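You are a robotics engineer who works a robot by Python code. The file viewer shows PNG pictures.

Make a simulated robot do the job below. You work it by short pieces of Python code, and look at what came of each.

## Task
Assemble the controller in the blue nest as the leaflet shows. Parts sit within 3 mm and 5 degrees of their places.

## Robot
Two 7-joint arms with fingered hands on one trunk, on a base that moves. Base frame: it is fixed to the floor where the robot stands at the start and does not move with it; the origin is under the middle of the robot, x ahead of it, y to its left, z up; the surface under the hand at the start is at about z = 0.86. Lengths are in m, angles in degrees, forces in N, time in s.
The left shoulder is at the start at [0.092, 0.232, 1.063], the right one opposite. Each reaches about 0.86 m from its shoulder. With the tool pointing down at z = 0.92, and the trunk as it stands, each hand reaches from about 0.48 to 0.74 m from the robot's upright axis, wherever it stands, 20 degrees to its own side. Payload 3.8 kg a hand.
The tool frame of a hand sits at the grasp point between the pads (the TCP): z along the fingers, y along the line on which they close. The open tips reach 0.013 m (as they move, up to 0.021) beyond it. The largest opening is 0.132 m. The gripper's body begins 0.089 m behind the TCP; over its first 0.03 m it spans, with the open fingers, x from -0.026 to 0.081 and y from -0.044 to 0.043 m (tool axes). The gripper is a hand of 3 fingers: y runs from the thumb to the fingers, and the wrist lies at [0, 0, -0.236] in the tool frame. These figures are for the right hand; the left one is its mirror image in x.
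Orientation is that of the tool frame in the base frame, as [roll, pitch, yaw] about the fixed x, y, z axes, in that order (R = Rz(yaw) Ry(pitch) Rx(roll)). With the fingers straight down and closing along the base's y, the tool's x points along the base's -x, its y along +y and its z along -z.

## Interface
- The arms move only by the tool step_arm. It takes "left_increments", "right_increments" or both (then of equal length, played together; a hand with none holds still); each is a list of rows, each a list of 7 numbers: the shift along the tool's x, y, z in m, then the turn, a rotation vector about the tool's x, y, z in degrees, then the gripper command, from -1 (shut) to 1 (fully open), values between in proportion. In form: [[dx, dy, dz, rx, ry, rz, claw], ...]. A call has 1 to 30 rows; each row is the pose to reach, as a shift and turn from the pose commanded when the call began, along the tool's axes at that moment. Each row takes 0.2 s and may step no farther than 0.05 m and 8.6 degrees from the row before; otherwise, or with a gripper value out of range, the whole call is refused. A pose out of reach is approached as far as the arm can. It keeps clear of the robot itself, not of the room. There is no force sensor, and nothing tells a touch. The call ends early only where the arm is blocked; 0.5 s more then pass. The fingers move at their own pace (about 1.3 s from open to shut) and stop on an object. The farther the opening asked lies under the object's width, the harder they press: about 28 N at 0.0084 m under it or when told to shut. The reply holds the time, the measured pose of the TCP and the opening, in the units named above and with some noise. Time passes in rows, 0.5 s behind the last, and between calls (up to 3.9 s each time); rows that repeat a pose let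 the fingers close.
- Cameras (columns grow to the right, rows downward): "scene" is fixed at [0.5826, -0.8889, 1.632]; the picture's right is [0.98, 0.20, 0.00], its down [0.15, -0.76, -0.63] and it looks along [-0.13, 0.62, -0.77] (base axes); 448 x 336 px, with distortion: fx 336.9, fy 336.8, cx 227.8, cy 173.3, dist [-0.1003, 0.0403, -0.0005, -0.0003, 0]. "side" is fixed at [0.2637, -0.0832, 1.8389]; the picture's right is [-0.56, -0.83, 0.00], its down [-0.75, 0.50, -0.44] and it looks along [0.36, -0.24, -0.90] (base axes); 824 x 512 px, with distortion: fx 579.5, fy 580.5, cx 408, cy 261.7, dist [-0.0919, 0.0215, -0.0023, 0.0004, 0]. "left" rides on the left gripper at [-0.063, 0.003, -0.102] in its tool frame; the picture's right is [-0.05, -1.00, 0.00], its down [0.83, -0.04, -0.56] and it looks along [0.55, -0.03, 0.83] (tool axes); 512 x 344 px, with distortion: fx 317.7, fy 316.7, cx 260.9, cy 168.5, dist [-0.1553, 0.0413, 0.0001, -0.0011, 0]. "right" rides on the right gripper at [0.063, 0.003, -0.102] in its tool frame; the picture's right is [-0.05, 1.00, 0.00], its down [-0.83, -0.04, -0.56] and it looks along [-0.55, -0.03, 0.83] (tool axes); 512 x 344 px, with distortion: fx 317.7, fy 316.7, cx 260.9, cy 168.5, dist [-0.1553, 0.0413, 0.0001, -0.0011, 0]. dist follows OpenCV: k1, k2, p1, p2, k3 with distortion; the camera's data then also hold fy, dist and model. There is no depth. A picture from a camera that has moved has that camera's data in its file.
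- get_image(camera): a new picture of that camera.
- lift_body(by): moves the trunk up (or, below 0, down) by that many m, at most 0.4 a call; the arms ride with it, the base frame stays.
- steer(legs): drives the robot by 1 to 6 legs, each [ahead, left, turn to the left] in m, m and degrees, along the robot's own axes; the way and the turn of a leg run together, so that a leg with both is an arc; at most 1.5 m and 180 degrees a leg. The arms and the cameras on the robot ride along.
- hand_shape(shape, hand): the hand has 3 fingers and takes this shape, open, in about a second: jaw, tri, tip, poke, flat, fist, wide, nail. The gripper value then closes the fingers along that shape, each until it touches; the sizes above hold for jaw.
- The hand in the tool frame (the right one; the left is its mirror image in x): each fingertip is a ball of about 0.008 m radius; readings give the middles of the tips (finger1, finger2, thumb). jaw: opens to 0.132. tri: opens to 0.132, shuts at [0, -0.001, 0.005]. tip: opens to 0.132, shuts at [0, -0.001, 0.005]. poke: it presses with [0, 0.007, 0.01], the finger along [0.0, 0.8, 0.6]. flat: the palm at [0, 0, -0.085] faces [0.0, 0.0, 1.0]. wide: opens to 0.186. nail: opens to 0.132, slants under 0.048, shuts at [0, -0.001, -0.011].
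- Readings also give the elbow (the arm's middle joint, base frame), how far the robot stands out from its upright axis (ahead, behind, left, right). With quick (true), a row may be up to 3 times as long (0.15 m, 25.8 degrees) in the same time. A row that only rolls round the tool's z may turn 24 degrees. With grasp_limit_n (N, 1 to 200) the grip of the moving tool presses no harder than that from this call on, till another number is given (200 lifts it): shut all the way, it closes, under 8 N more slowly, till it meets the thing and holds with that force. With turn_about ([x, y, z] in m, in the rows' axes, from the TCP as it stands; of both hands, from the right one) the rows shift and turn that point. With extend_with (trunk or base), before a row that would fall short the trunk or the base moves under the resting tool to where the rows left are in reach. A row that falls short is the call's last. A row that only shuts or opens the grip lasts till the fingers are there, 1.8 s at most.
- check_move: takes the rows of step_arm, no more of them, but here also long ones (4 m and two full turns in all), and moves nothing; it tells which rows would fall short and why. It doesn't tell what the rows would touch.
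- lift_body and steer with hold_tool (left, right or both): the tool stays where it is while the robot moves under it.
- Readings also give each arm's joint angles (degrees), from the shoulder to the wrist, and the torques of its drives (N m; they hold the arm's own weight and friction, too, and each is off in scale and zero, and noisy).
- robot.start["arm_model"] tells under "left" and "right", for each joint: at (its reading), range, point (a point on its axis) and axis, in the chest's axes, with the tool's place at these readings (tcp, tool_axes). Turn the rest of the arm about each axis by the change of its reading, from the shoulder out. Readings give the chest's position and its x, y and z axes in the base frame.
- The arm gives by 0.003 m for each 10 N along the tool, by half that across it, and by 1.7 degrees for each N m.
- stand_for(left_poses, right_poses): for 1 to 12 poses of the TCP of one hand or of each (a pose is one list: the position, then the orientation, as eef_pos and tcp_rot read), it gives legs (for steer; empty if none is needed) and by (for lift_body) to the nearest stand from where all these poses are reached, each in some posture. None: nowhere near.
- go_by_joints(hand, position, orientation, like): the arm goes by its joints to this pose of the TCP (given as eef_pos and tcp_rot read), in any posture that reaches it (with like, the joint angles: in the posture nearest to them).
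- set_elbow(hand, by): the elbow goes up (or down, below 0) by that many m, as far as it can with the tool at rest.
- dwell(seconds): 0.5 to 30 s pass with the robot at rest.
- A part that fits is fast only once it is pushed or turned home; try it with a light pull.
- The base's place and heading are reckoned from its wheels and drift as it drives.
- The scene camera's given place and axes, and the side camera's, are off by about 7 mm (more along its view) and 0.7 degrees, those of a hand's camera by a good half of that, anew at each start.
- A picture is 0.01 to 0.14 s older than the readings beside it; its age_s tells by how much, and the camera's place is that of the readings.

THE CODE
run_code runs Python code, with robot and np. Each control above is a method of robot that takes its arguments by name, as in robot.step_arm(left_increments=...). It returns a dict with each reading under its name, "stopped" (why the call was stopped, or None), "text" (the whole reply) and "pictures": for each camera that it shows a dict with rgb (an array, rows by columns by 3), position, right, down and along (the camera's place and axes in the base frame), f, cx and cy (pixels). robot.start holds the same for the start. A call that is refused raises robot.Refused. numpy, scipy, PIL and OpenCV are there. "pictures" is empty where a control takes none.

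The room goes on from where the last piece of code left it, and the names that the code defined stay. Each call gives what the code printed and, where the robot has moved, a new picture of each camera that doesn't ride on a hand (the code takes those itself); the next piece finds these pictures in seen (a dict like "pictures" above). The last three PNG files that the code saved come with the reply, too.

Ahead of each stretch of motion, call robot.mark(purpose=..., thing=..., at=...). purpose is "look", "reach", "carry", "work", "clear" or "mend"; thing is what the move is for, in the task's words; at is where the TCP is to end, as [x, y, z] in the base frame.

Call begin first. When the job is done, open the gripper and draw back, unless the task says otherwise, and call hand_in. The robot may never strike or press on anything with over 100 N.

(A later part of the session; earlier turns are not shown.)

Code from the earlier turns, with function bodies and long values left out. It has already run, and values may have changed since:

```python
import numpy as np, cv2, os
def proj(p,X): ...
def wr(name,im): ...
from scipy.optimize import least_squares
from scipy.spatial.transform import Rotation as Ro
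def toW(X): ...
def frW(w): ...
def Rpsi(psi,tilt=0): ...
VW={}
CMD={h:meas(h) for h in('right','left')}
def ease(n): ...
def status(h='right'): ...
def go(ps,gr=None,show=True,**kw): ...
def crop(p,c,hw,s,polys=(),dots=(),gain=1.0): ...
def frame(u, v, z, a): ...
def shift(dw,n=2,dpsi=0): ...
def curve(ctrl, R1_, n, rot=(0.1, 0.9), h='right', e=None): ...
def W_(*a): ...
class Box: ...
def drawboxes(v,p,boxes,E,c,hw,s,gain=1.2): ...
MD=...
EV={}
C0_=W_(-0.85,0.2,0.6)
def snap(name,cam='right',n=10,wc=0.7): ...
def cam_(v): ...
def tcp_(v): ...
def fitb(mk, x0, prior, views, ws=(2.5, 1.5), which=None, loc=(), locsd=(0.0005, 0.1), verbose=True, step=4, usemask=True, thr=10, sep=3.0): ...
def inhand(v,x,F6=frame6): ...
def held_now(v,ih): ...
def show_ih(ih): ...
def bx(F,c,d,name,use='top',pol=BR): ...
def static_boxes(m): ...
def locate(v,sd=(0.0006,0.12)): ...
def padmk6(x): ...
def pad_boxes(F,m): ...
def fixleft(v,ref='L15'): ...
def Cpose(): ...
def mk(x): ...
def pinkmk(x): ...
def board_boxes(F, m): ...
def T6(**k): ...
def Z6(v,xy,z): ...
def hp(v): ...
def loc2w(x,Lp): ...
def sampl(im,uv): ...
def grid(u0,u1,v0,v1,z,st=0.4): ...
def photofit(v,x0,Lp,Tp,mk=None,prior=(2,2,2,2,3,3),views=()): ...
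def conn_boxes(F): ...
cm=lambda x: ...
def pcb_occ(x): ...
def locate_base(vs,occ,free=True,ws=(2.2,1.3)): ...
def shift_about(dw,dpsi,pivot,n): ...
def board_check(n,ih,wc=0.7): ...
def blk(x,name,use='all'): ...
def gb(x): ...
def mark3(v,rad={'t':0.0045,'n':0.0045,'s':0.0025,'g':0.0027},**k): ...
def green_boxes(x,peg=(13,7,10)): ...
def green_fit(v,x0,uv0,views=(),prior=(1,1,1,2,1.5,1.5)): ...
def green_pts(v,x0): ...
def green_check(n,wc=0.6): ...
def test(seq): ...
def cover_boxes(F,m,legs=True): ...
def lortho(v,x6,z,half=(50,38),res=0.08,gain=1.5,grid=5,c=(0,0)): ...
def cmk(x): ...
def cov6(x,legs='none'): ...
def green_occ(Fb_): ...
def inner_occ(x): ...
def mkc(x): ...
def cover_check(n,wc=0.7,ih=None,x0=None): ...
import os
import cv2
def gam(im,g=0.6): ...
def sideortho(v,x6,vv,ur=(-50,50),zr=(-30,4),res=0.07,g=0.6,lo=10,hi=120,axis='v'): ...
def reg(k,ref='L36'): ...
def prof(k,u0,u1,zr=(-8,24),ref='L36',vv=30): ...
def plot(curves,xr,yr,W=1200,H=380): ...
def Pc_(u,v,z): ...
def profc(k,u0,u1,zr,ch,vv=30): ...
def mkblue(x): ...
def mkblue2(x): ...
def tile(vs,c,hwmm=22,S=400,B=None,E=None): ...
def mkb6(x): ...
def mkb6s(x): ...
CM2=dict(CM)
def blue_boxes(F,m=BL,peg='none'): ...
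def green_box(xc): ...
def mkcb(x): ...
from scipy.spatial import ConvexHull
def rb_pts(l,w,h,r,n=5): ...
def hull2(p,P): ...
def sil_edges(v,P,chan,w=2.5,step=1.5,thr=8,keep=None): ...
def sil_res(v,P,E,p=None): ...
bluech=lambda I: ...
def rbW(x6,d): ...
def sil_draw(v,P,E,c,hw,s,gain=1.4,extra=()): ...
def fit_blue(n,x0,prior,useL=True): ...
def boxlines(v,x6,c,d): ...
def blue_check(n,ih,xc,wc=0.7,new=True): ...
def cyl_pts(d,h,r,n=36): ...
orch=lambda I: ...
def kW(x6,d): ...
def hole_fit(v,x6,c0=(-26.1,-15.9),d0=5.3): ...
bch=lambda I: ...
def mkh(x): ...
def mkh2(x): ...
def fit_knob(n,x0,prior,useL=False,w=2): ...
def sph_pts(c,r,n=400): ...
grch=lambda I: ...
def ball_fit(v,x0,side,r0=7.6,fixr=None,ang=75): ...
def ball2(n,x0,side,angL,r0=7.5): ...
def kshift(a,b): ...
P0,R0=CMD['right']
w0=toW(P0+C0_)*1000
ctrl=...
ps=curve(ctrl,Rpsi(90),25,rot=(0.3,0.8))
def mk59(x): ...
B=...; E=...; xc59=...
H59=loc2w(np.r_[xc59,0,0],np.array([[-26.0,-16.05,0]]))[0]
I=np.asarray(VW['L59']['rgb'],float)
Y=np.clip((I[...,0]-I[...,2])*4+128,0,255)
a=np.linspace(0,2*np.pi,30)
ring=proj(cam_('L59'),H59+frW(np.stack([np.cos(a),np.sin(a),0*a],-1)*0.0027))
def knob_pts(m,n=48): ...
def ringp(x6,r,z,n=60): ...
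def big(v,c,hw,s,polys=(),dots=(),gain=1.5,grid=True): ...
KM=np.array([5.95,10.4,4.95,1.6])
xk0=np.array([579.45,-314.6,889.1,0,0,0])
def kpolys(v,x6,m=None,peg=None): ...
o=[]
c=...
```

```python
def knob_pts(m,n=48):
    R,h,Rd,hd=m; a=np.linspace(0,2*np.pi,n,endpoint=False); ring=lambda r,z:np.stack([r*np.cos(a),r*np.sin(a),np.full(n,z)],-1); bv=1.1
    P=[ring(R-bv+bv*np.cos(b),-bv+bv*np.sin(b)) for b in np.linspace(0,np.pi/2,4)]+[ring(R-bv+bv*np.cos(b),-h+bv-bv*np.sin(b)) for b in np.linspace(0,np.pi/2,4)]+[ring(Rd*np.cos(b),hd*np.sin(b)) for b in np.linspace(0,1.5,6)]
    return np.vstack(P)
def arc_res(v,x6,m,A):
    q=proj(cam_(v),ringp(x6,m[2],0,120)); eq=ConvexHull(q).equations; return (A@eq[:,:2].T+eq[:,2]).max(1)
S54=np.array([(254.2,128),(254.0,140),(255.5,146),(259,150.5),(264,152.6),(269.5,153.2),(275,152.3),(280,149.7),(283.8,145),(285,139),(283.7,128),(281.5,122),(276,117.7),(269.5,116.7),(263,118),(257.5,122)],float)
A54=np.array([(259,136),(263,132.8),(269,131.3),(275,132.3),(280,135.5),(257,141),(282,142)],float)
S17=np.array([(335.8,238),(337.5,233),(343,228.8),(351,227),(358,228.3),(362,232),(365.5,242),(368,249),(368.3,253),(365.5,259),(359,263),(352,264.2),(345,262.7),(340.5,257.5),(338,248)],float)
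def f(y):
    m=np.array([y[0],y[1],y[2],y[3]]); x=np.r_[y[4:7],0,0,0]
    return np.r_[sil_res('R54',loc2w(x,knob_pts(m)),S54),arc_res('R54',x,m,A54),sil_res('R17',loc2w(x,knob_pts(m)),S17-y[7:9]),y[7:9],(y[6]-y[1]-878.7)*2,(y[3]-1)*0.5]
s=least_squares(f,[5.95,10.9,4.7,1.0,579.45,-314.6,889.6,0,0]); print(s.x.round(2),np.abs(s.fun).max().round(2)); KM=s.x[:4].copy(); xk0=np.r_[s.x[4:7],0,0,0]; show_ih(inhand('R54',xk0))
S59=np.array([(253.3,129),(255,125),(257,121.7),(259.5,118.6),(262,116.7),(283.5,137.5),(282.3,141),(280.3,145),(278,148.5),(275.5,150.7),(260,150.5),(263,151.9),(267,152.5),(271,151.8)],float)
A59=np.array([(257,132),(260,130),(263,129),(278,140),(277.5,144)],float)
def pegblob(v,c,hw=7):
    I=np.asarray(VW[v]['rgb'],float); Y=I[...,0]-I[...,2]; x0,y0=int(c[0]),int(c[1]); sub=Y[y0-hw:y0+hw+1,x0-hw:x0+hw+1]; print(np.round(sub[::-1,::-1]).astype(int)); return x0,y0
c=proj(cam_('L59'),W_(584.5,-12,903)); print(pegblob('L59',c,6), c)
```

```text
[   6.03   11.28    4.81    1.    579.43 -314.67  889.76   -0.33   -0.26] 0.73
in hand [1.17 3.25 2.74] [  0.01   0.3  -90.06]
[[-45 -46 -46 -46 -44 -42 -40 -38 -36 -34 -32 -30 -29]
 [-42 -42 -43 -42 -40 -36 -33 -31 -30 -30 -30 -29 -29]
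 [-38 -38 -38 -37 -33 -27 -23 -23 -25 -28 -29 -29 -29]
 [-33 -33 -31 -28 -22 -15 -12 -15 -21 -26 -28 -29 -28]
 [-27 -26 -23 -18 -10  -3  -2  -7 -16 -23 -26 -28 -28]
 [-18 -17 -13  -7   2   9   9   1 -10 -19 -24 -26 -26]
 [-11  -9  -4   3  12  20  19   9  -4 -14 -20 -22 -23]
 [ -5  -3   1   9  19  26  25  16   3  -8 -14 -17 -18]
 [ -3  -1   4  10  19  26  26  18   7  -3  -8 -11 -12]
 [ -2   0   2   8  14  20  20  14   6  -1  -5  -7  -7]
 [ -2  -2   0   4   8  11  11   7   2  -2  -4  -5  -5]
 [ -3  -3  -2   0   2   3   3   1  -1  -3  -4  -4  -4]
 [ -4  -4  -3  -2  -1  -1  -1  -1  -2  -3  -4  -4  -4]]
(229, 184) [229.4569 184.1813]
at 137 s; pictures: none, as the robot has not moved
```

```python
def fit_knob2(vR,vL,S,A,pegc,pegbot,x0,PLp=(8,1.5),xin=(1.2,0.35)):
    Pt,Rt=tcp_(vR)
    def f(y):
        x=np.r_[y[:3],0,y[3:5]]; r=[sil_res(vR,loc2w(x,knob_pts(KM)),S)/0.4,arc_res(vR,x,KM,A)/0.6]
        g=Rt.T@(loc2w(x,np.array([[0,0,-2.]]))[0]-Pt)*1000; r.append([(g[0]-xin[0])/xin[1],(y[5]-PLp[0])/PLp[1]])
        if pegc is not None:
            q=proj(cam_(vL),loc2w(x,np.array([[0,0,-KM[1]-k] for k in np.linspace(-3,12,16)]))); o=np.argsort(q[:,1])
            r.append([(np.interp(pegc[1],q[o,1],q[o,0])-pegc[0])/0.3])
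        if pegbot is not None:
            qb=proj(cam_(vL),np.vstack([ringp(x,1.8,-KM[1]-y[5]),ringp(x,2.35,-KM[1]-y[5]+0.6)])); r.append([(qb[:,1].min()-pegbot)/0.4])
        return np.concatenate(r)
    s=least_squares(f,x0); y=s.x; x=np.r_[y[:3],0,y[3:5]]; C=np.linalg.inv(s.jac.T@s.jac)
    tip=lambda y:toW(loc2w(np.r_[y[:3],0,y[3:5]],np.array([[0,0,-KM[1]-y[5]]]))[0])*1000
    J=np.array([(tip(y+0.01*e)-tip(y))/0.01 for e in np.eye(6)]).T
    print(y.round(2),np.sqrt(np.diag(C)).round(2),'res',s.fun.round(1)); print('tip',tip(y),np.sqrt(np.diag(J@C@J.T)).round(2)); show_ih(inhand(vR,x))
    return x,y[5]
xk59,PL=fit_knob2('R59','L59',S59,A59,(229.5,182.5),180.0,[588,-12,920.5,0,12,8])
ring=lambda v,H:proj(cam_(v),H+frW(np.stack([np.cos(a),np.sin(a),0*a],-1)*0.0027))
a=np.linspace(0,2*np.pi,30)
wr('a.png',big('R59b',(270,132),(24,28),18,polys=kpolys('R59',xk59,peg=(2.35,PL))+[ring('R59',H59)],dots=list(S59)+list(A59)))
c=proj(cam_('L59'),W_(587,-12,908))
wr('b.png',gam(crop(VW['L59'],c,(20,22),20,gain=2.0,polys=kpolys('L59',xk59,peg=(2.35,PL))+[ring('L59',H59)]),0.8)[::-1,::-1])
for (x,side,r0),y in zip([(11.7,-1,7.5),(-11.7,-1,7.5),(0,1,8)],(9.3,1.8,-10)): print(ball_fit('R59',(x,y,3.5),side,r0,fixr=True)[0].round(2))
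```

```text
[588.16 -12.71 919.87  -0.2   10.4    9.5 ] [0.09 0.27 0.42 1.14 0.78 0.61] res [ 1.6  1.5  0.3  0.2  0.4  2.3  1.5 -0.2  0.5  1.  -0.   0.5  0.4 -0.5  0.5  0.7  1.  -0.2 -0.3  1.9  1.   0.3  0.3]
tip [584.4107 -12.7804 899.4268] [0.23 0.34 0.4 ]
in hand [1.86 1.84 2.7 ] [ -0.43 -10.32 -89.92]
[8.92 4.95 7.5 ]
[1.5  4.07 7.5 ]
[-10.15   3.56   8.53]
at 137 s; pictures: a.png, b.png
```

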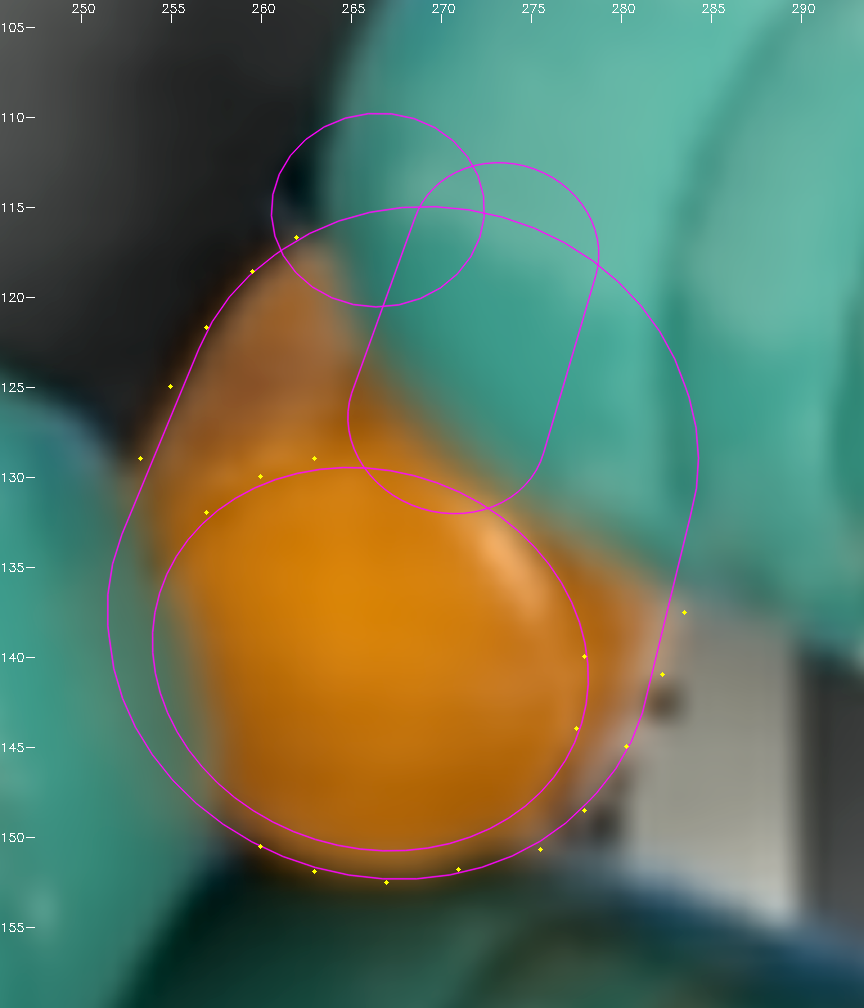

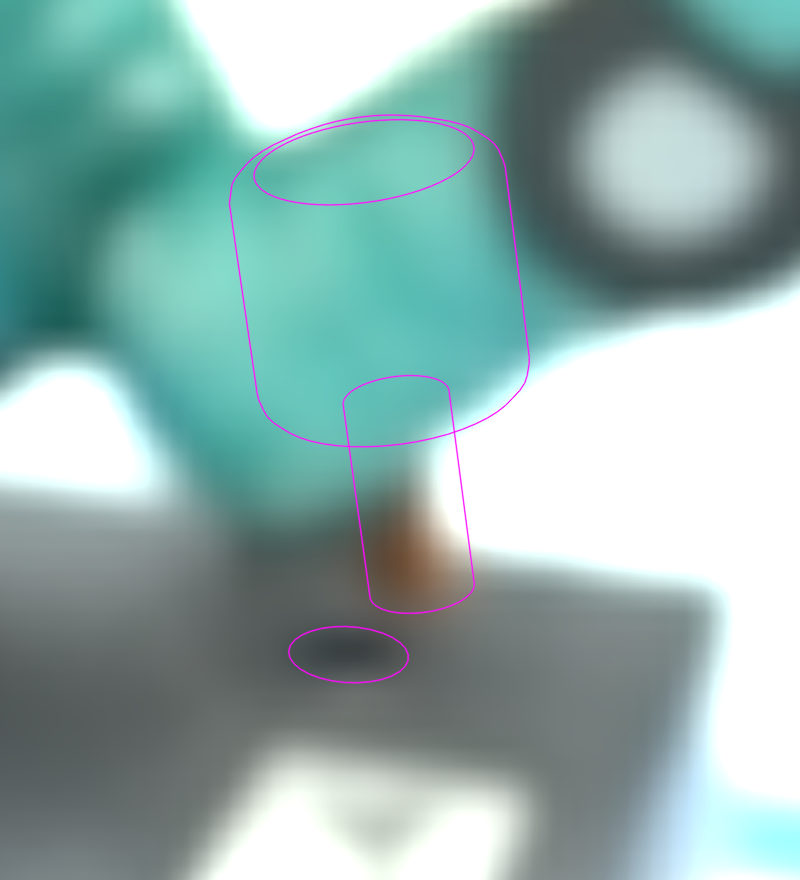

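```python
ihK=inhand('R59',xk59+np.array([0,0.5,-0.85,0,0,0])); PL=8.6
go(shift((3.1,0.0,-2.1),2),gr=-1,grasp_limit_n=5,show=False); status()
def knob_look(n,ih,xc,wc=0.7):
    snap('R'+n,n=30,wc=wc); snap('L'+n,'left',n=30); fixleft('L'+n)
    xc,E,B=fitb(mk59,xc,[0.3,0.3,0.1,0.3],['R'+n,'L'+n],ws=(3,2,1.3),loc=('R'+n,'L'+n),locsd=(0.0006,0.12),step=2,sep=2.0)
    H=loc2w(np.r_[xc,0,0],np.array([[-26.0,-16.05,0]]))[0]; xh=held_now('R'+n,ih)
    print('TCP',toW(tcp_('R'+n)[0])*1000,'cmd',toW(CMD['right'][0]+C0_)*1000,'hole',toW(H)*1000,'\nheld',xh.round(2),'tip',toW(loc2w(xh,np.array([[0,0,-KM[1]-PL]]))[0])*1000)
    wr('a.png',np.hstack([big('R'+n,(270,134),(22,26),18,polys=kpolys('R'+n,xh)),big('R'+n,(270,134),(22,26),18)]))
    c=proj(cam_('L'+n),W_(587,-12,905))
    wr('b.png',np.hstack([gam(crop(VW['L'+n],c,(16,18),22,gain=2.2,polys=pl),0.8)[::-1,::-1] for pl in(kpolys('L'+n,xh,peg=(2.35,PL))+[ring('L'+n,H)],[])]))
    return xc,H,xh
xc60,H60,xh60=knob_look('60',ihK,xc59)
print(kshift('R59','R60'),proj(cam_('L60'),H60),pegblob('L60',proj(cam_('L60'),H60)+[0,3],6))
```

```text
t 137.9 TCP W [594.6855 -11.6091 919.9606] psi 89.92 | meas-cmd mm [ 0.6355 -0.8091  0.1606] rot [ 0.15  0.14 -0.08]
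  read-cam [-0.525   0.1779 -0.1606] gap 0.001 tips [[0.0114, 0.0108, 0.005], [-0.0122, 0.0034, 0.0046], [0.0005, -0.0112, 0.0035]]
  q [129.9, 56.1, -77.4, 115.5, -72.0, 88.6, 93.9] tau [12.05, 3.52, 5.72, -0.35, 0.01, 0.17, 0.17] chest [0.2087, -0.0737, 1.0479]
x [613.94   3.66 895.86   0.23] sd [0.16 0.1  0.09 0.22]
   R60 227 med 0.29 [ 0.5  -0.3  -0.3  -0.06 -0.05 -0.05]
   L60 310 med 0.26 [ 0.06 -0.02  0.05 -0.01  0.01 -0.  ]
TCP [593.2396 -11.1869 920.4163] cmd [593.2 -10.6 920.4] hole [588.0025 -12.4927 895.8627] 
held [591.4  -12.53 916.86  -0.11  -0.22  10.38] tip [587.816  -12.6028 897.3047]
[[-33 -31 -30 -28 -25 -20 -16 -16 -20 -24 -26 -27 -28]
 [-28 -26 -24 -20 -15  -8  -3  -4 -11 -17 -22 -24 -25]
 [-21 -19 -15 -11  -4   5  11   9   0  -9 -15 -18 -20]
 [-13 -11  -7  -2   7  16  23  21  11   0  -8 -12 -14]
 [ -7  -4   0   6  14  24  30  27  17   6  -3  -7  -8]
 [ -3   0   3   9  16  24  29  27  18   7   0  -4  -5]
 [ -1   1   4   8  14  20  22  20  13   5  -1  -3  -4]
 [ -1   0   2   4   8  11  12  10   6   1  -2  -3  -4]
 [ -1  -1   0   1   2   4   4   4   1  -1  -2  -3  -3]
 [ -1  -1  -1  -1   0   0   0   0  -1  -2  -2  -3  -3]
 [ -1  -1  -1  -1  -1  -1   0  -1  -2  -2  -2  -3  -3]
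 [ -1  -1  -1  -1  -1  -1  -1  -1  -1  -2  -2  -3  -3]
 [ -1  -1  -1  -1  -1   0   0  -1  -1  -2  -2  -2  -3]]
(array([-0.23, -0.26], dtype=float32), 0.996) [233.3874 177.9672] (233, 180)
at 138 s; pictures: scene, side, a.png, b.png
```

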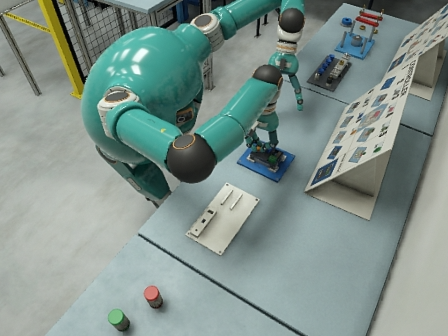

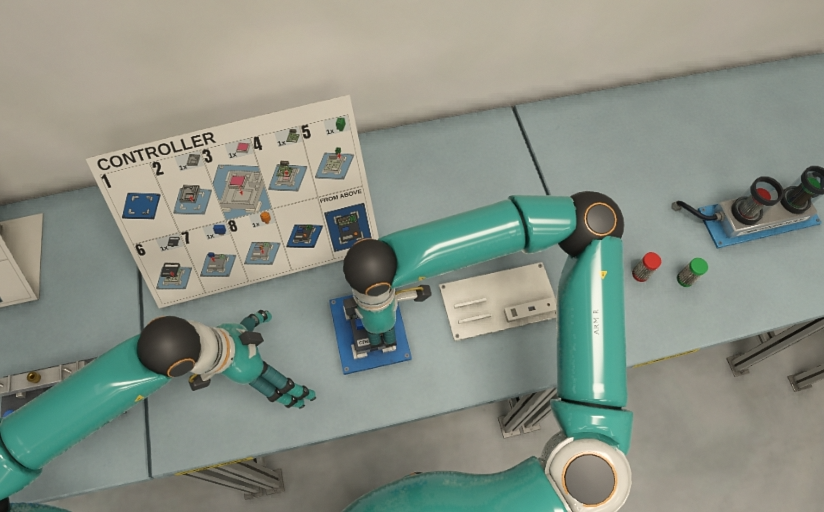

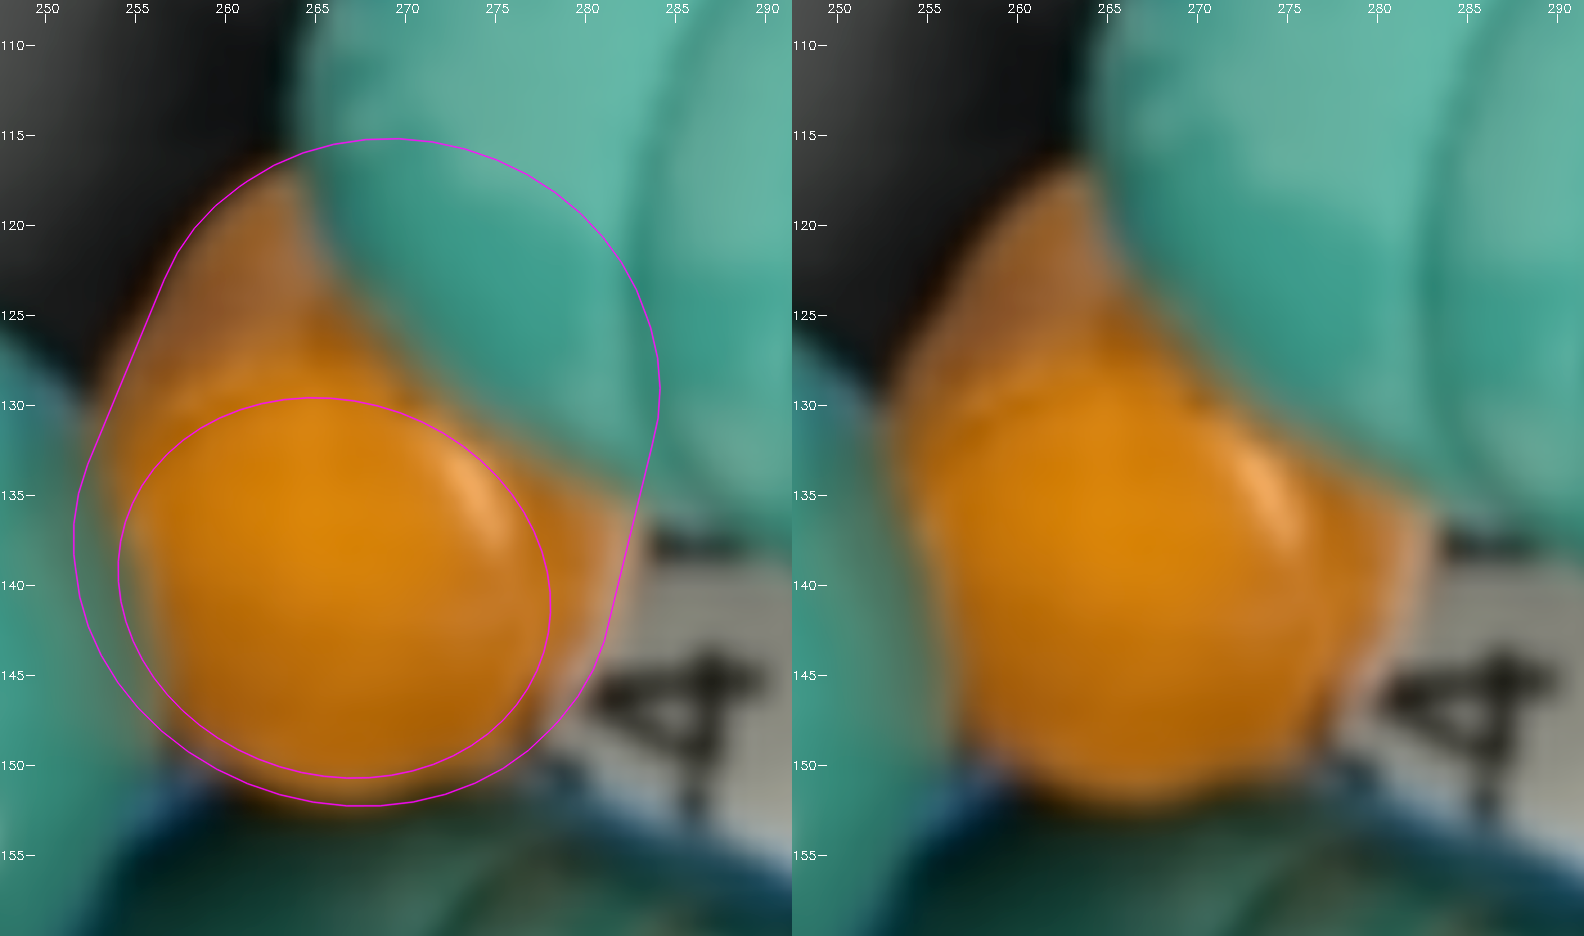

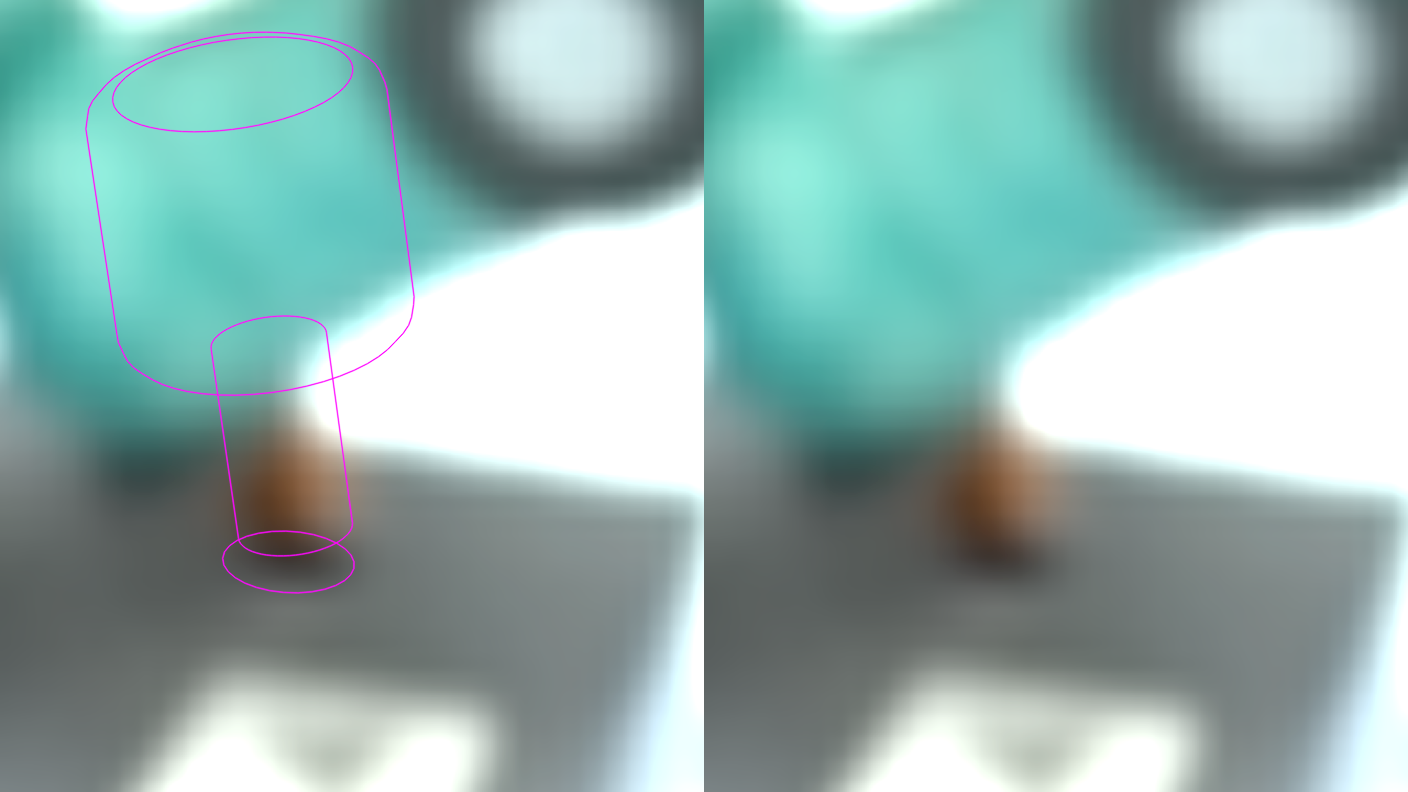

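```python
P0,R0=CMD['right']
ps=[(P0+W_(*d),R0) for d in[(0.4,0.25,-0.8),(0.3,0.25,-2.5),(0.05,0.25,-4.0)]]
go(ps,gr=-1,grasp_limit_n=5,show=False); status()
xc61,H61,xh61=knob_look('61',ihK,[613.6,3.7,895.86,-0.4],wc=0.5)
print(kshift('R60','R61'),proj(cam_('L61'),H61),pegblob('L61',proj(cam_('L60'),H60)+[0,3],6))
```

```text
t 138.8 TCP W [592.6133 -11.9181 916.9554] psi 90.07 | meas-cmd mm [-1.4867 -1.3681  1.1554] rot [0.15 0.13 0.07]
  read-cam [ 1.1313  1.2913 -0.9554] gap 0.0011 tips [[0.0114, 0.0108, 0.005], [-0.0123, 0.0031, 0.0036], [0.0005, -0.0112, 0.0035]]
  q [129.5, 56.0, -77.6, 115.7, -72.4, 88.3, 94.0] tau [12.44, 3.6, 5.34, 0.3, -0.05, -0.01, 0.16] chest [0.2086, -0.0737, 1.0479]
x [613.66   3.65 895.89  -0.  ] sd [0.17 0.09 0.09 0.22]
   R61 241 med 0.22 [ 0.47 -0.07  0.05 -0.02 -0.27  0.2 ]
   L61 296 med 0.28 [-0.01  0.07  0.03 -0.    0.   -0.02]
TCP [592.9995 -11.1283 916.6267] cmd [593.25 -10.35 916.4 ] hole [587.6608 -12.4035 895.8913] 
held [591.16 -12.47 913.07  -0.28  -0.27  10.33] tip [587.5911 -12.5484 893.5118]
[[-41 -42 -42 -41 -39 -38 -36 -36 -35 -35 -35 -34 -32]
 [-40 -41 -40 -39 -38 -35 -33 -31 -30 -30 -29 -29 -28]
 [-38 -38 -37 -36 -34 -31 -26 -23 -22 -22 -22 -22 -22]
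 [-35 -35 -33 -32 -28 -24 -17 -12 -11 -12 -14 -15 -15]
 [-31 -30 -28 -25 -21 -14  -6   0   1  -2  -6  -8 -10]
 [-25 -24 -21 -18 -12  -3   7  12  11   5  -1  -4  -6]
 [-19 -17 -15 -11  -4   7  17  22  18  10   2  -2  -4]
 [-13 -12  -9  -5   2  13  23  27  22  11   3  -2  -3]
 [ -8  -8  -6  -3   4  14  23  25  20  10   2  -2  -3]
 [ -6  -6  -5  -3   2  10  16  18  14   7   1  -3  -4]
 [ -6  -6  -5  -3   0   4   8  10   7   3  -1  -3  -4]
 [ -5  -5  -5  -3  -2   0   2   3   2   0  -3  -4  -4]
 [ -5  -5  -4  -3  -2  -2  -1  -1  -1  -2  -3  -4  -4]]
(array([-0.01,  0.23], dtype=float32), 0.999) [233.1393 177.8153] (233, 180)
at 139 s; pictures: scene, side, a.png, b.png
```

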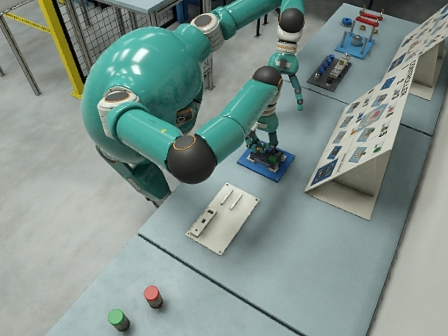

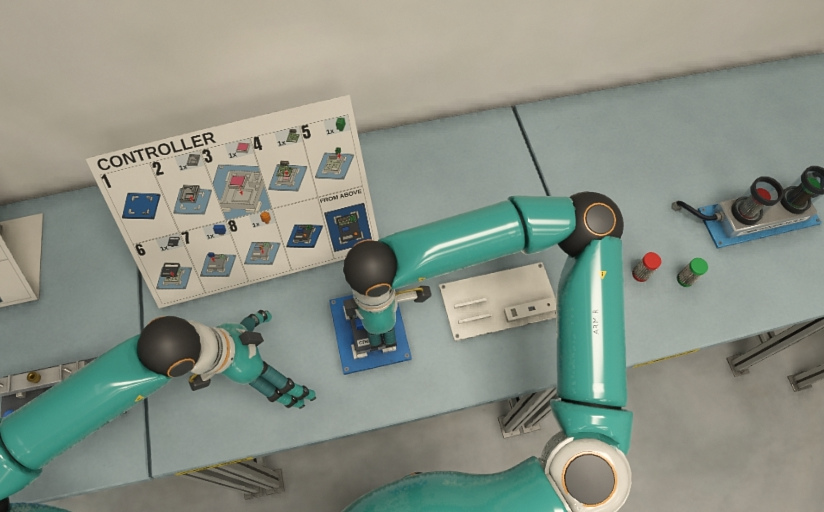

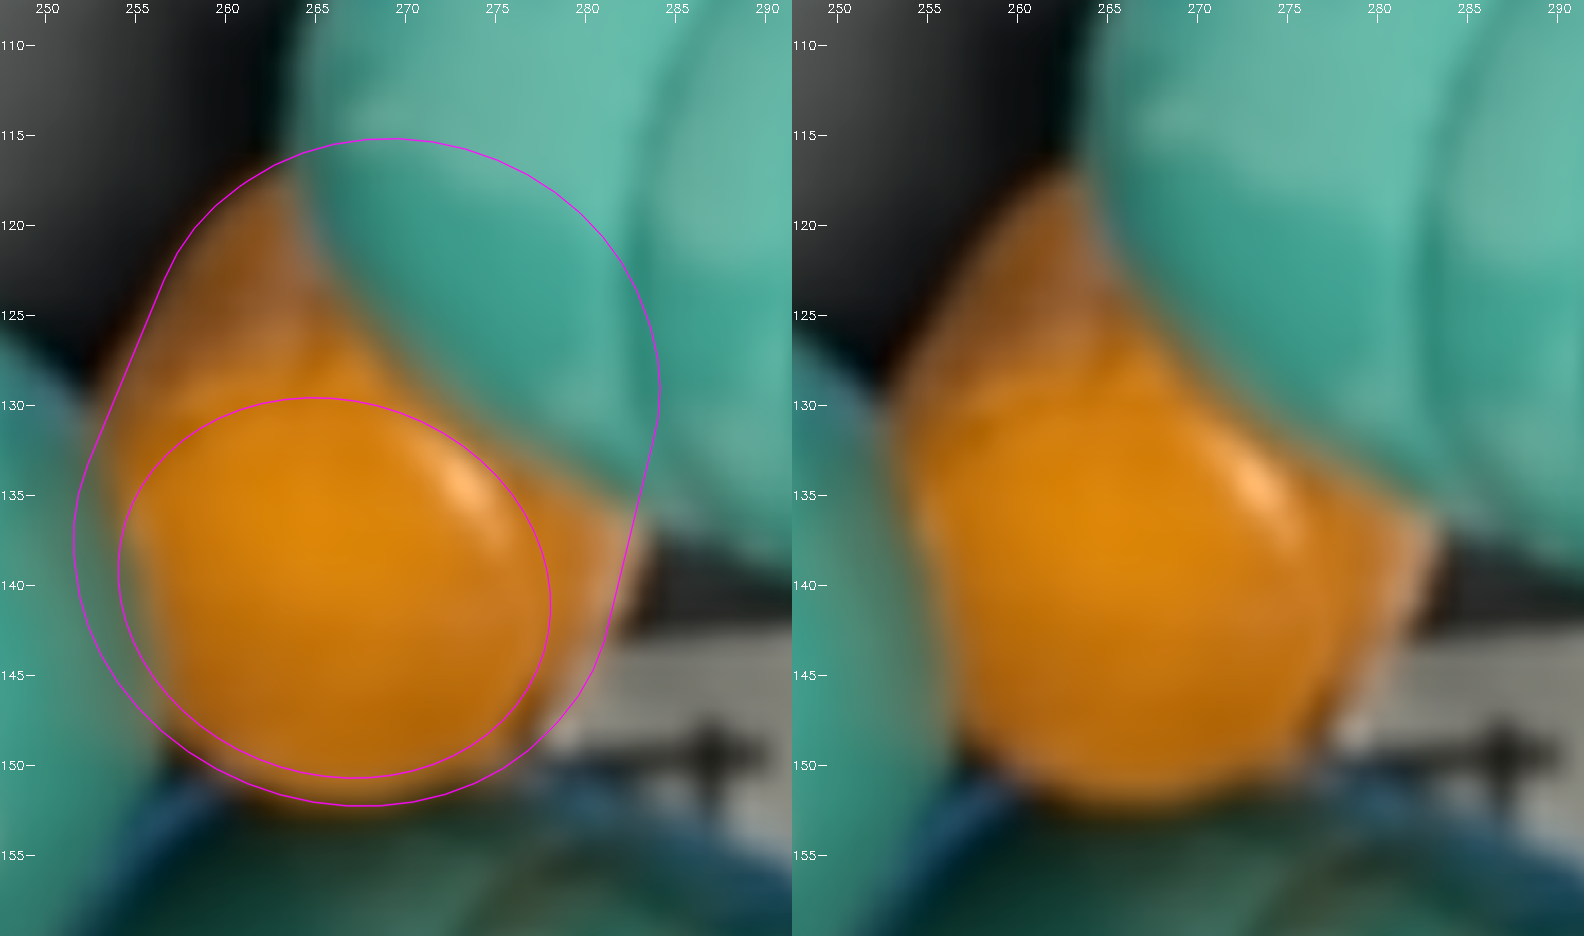

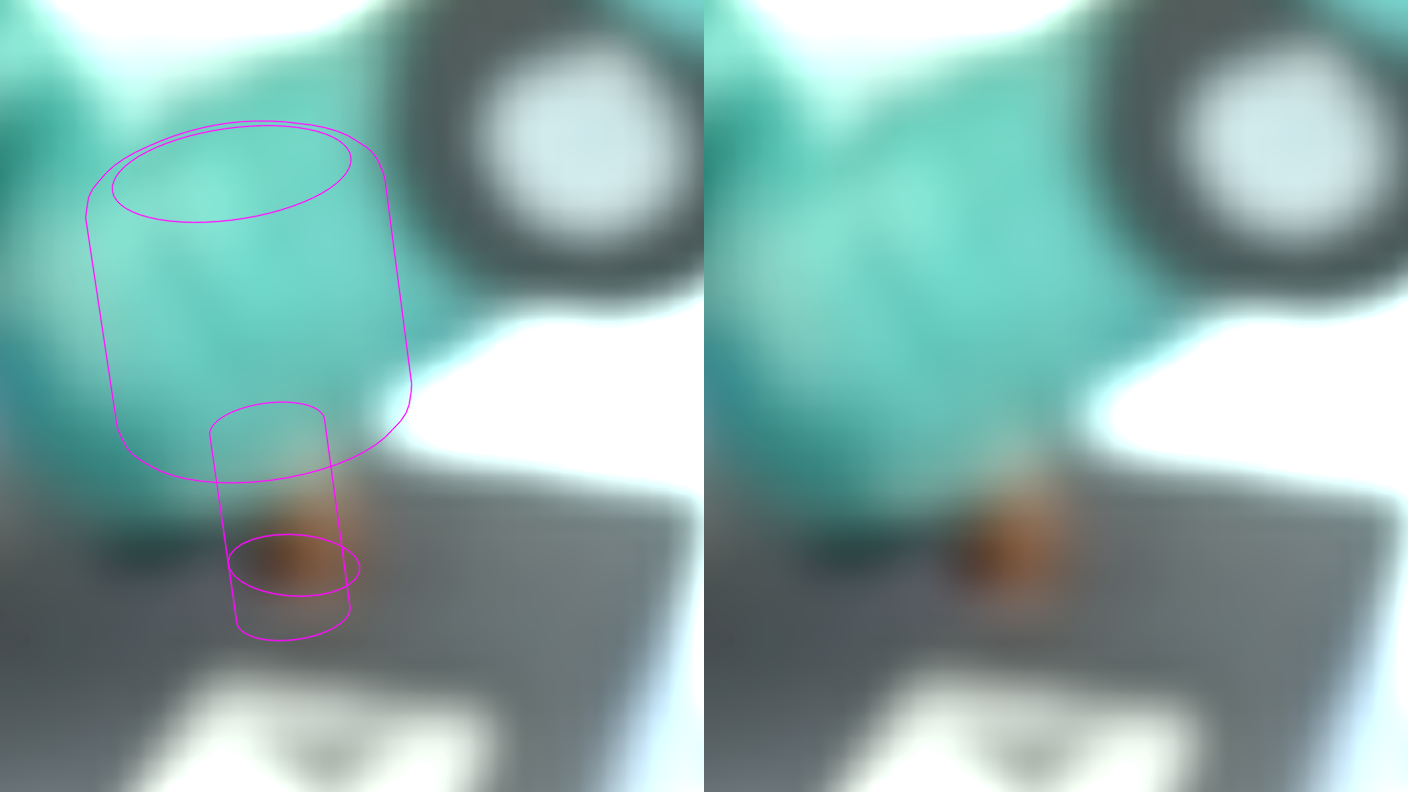

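```python
P0,R0=CMD['right']; Pt,Rt=tcp_('R61'); piv=P0+(H61-Pt)+np.array([0,0,-0.001])
ps=[]
for s in ease(4):
    Rr=Ro.from_rotvec(frW(np.array([0,1.,0]))*np.radians(-9.3*s)).as_matrix()
    ax=frW(np.array([-np.sin(np.radians(10.3)),0,-np.cos(np.radians(10.3))]))
    ps.append((piv+Rr@(P0+ax*0.0025*s-piv)+W_(0,-0.15*s,0),Rr@R0))
for p,R in ps: print(np.round(toW(p+C0_)*1000,1),end=' ')
robot.mark(purpose='work',thing='orange knob',at=W_(589,-10.6,909).tolist())
go(ps,gr=-1,grasp_limit_n=5,show=False); status()
xc62,H62,xh62=knob_look('62',ihK,[613.6,3.7,895.86,-0.4],wc=0.3)
print(kshift('R61','R62'))
```

```text
[592.5 -10.4 916.1] [591.3 -10.4 915.5] [590.3 -10.5 914.9] [589.6 -10.5 914.5] t 140.1 TCP W [590.6568 -10.1404 915.0249] psi 90.15 | meas-cmd mm [0.1832 0.5596 1.1475] rot [0.18 0.01 0.15]
  read-cam [-0.6457 -0.527  -1.7249] gap 0.0011 tips [[0.0114, 0.0108, 0.005], [-0.0123, 0.0031, 0.0036], [0.0005, -0.0112, 0.0035]]
  q [131.7, 56.0, -78.6, 123.5, -80.5, 87.2, 102.2] tau [11.43, 3.5, 5.54, -0.57, -0.08, 0.13, 0.06] chest [0.2087, -0.0737, 1.0479]
x [613.58   3.88 895.86   0.6 ] sd [0.2  0.1  0.09 0.27]
   R62 274 med 0.21 [ 1.22 -0.56 -0.15  0.05 -0.24  0.1 ]
   L62 301 med 0.31 [-0.12  0.24 -0.19  0.03  0.02  0.02]
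TCP [589.6431 -10.8387 914.5026] cmd [589.6237 -10.5    914.4774] hole [587.7485 -12.4422 895.8602] 
held [588.41 -12.19 910.69  -0.15  -0.25   0.88] tip [588.1076 -12.2761 890.8142]
(array([-0.28, -0.01], dtype=float32), 0.998)
at 140 s; pictures: scene, side, a.png, b.png
```

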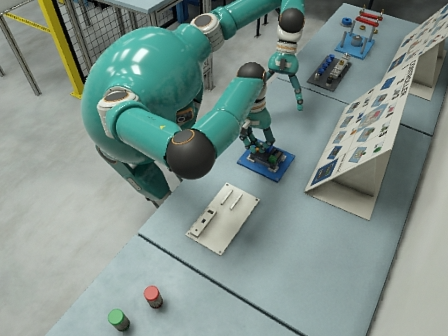

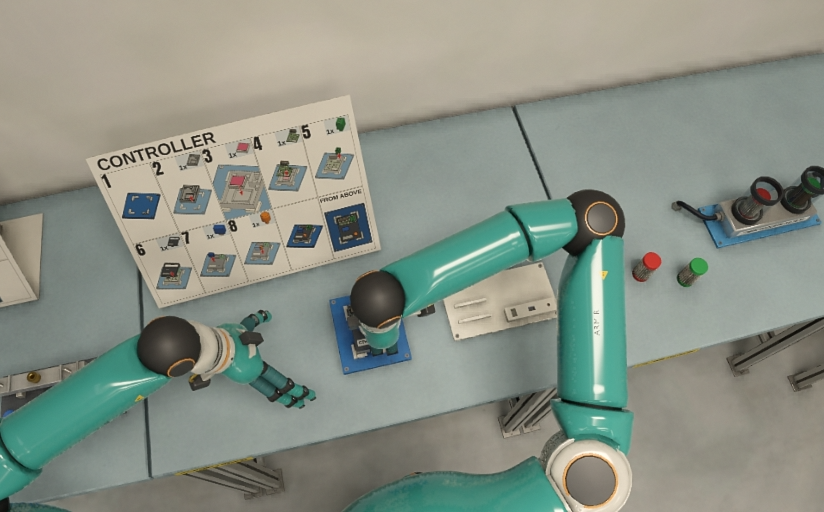

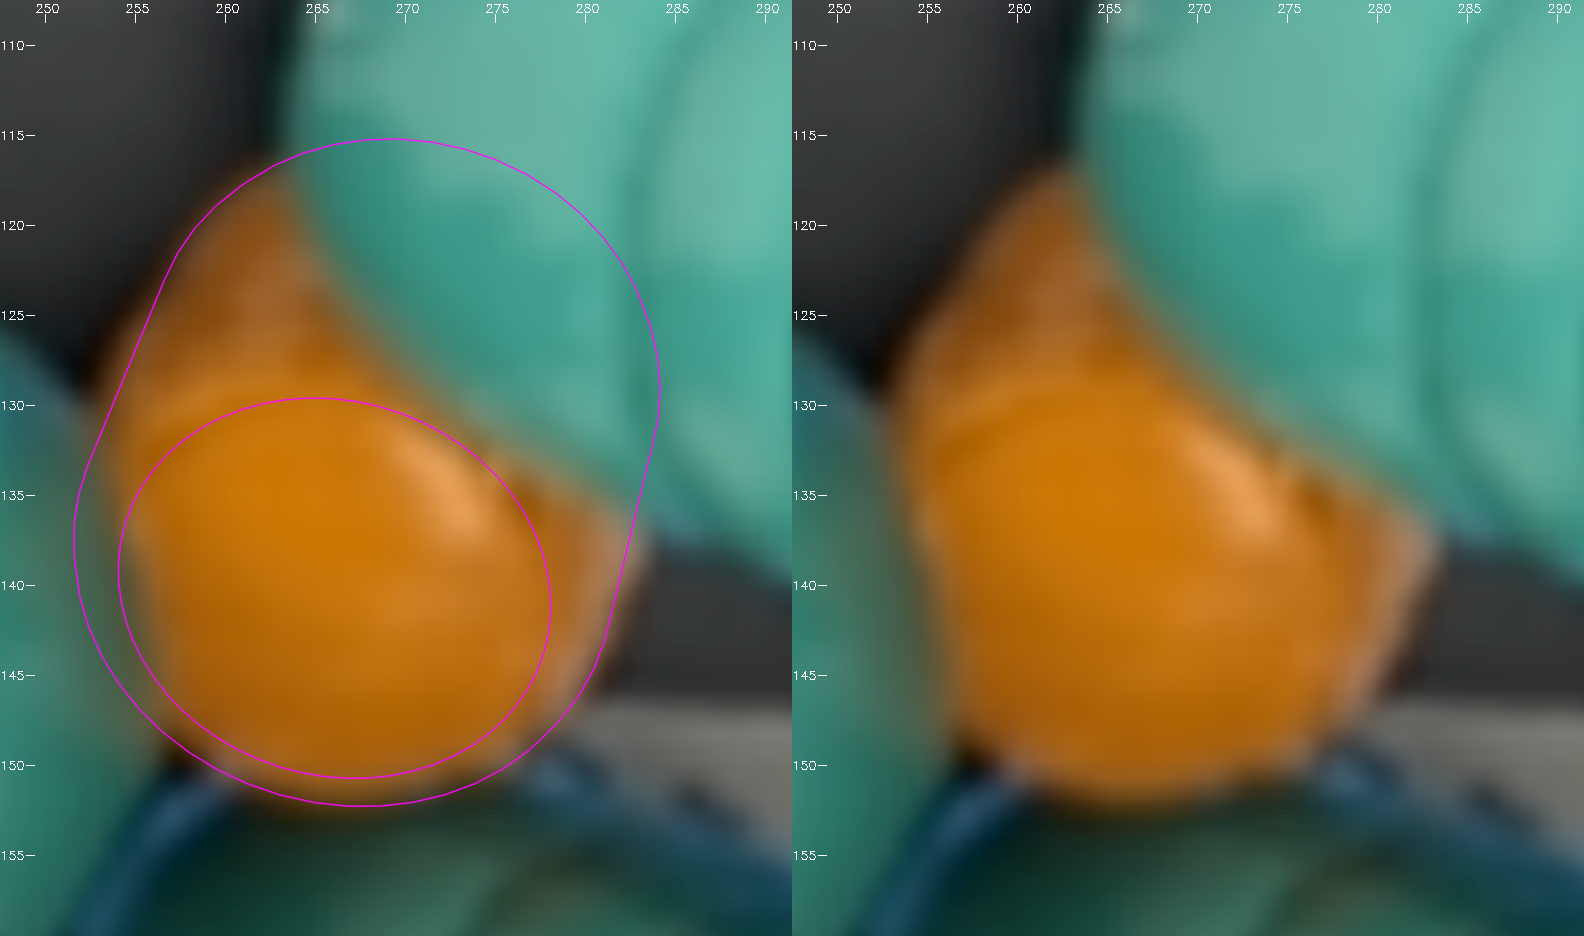

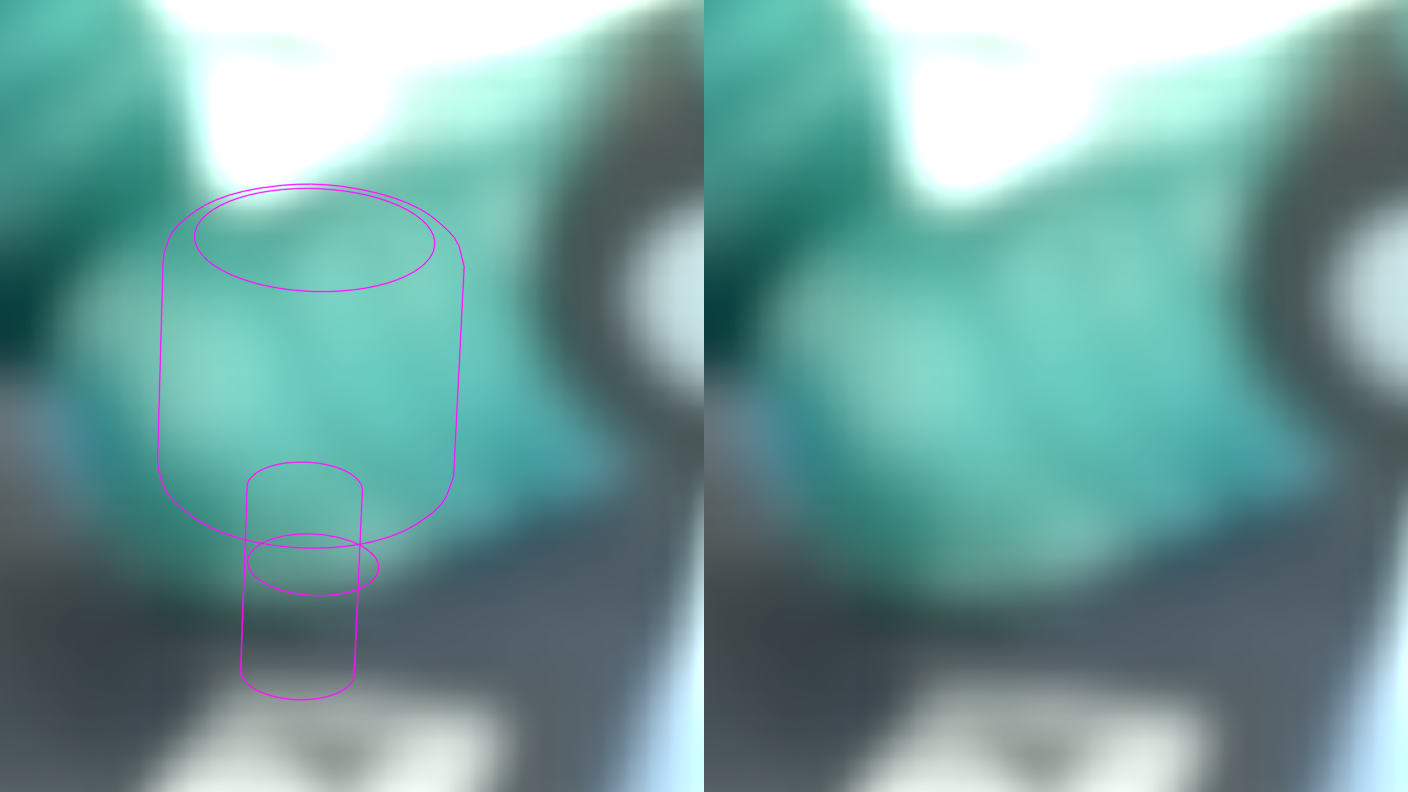

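```python
go(shift((-0.3,0,-5.0),3),gr=-1,grasp_limit_n=5,show=False); status()
xc63,H63,xh63=knob_look('63',ihK,[613.6,3.7,895.86,-0.4],wc=0.1)
print(kshift('R62','R63'))
```

```text
t 141.1 TCP W [589.096   -9.6813 910.6695] psi 90.09 | meas-cmd mm [-1.0777  1.0187  1.792 ] rot [0.14 0.02 0.09]
  read-cam [ 2.0279 -1.0946 -1.3695] gap 0.0016 tips [[0.0126, 0.0088, 0.0048], [-0.0123, 0.0031, 0.0036], [0.0005, -0.0112, 0.0035]]
  q [131.2, 55.8, -79.7, 123.7, -81.4, 86.1, 102.4] tau [10.74, 2.68, 4.38, 0.16, -0.11, 0.15, 0.18] chest [0.2084, -0.0742, 1.0499]
x [613.77   3.68 895.85  -1.03] sd [0.14 0.08 0.08 0.17]
   R63 303 med 0.20 [-0.04 -1.34 -0.27 -0.13 -0.18 -0.07]
   L63 296 med 0.26 [-0.03  0.59  0.04 -0.06  0.04  0.06]
TCP [589.5467 -10.819  910.2326] cmd [589.3237 -10.5    909.4774] hole [587.4855 -11.9044 895.8527] 
held [588.32 -12.17 906.42   0.    -0.16   0.84] tip [588.0329 -12.2213 886.5407]
(array([-0.25,  0.55], dtype=float32), 0.998)
at 141 s; pictures: scene, side, a.png, b.png
```

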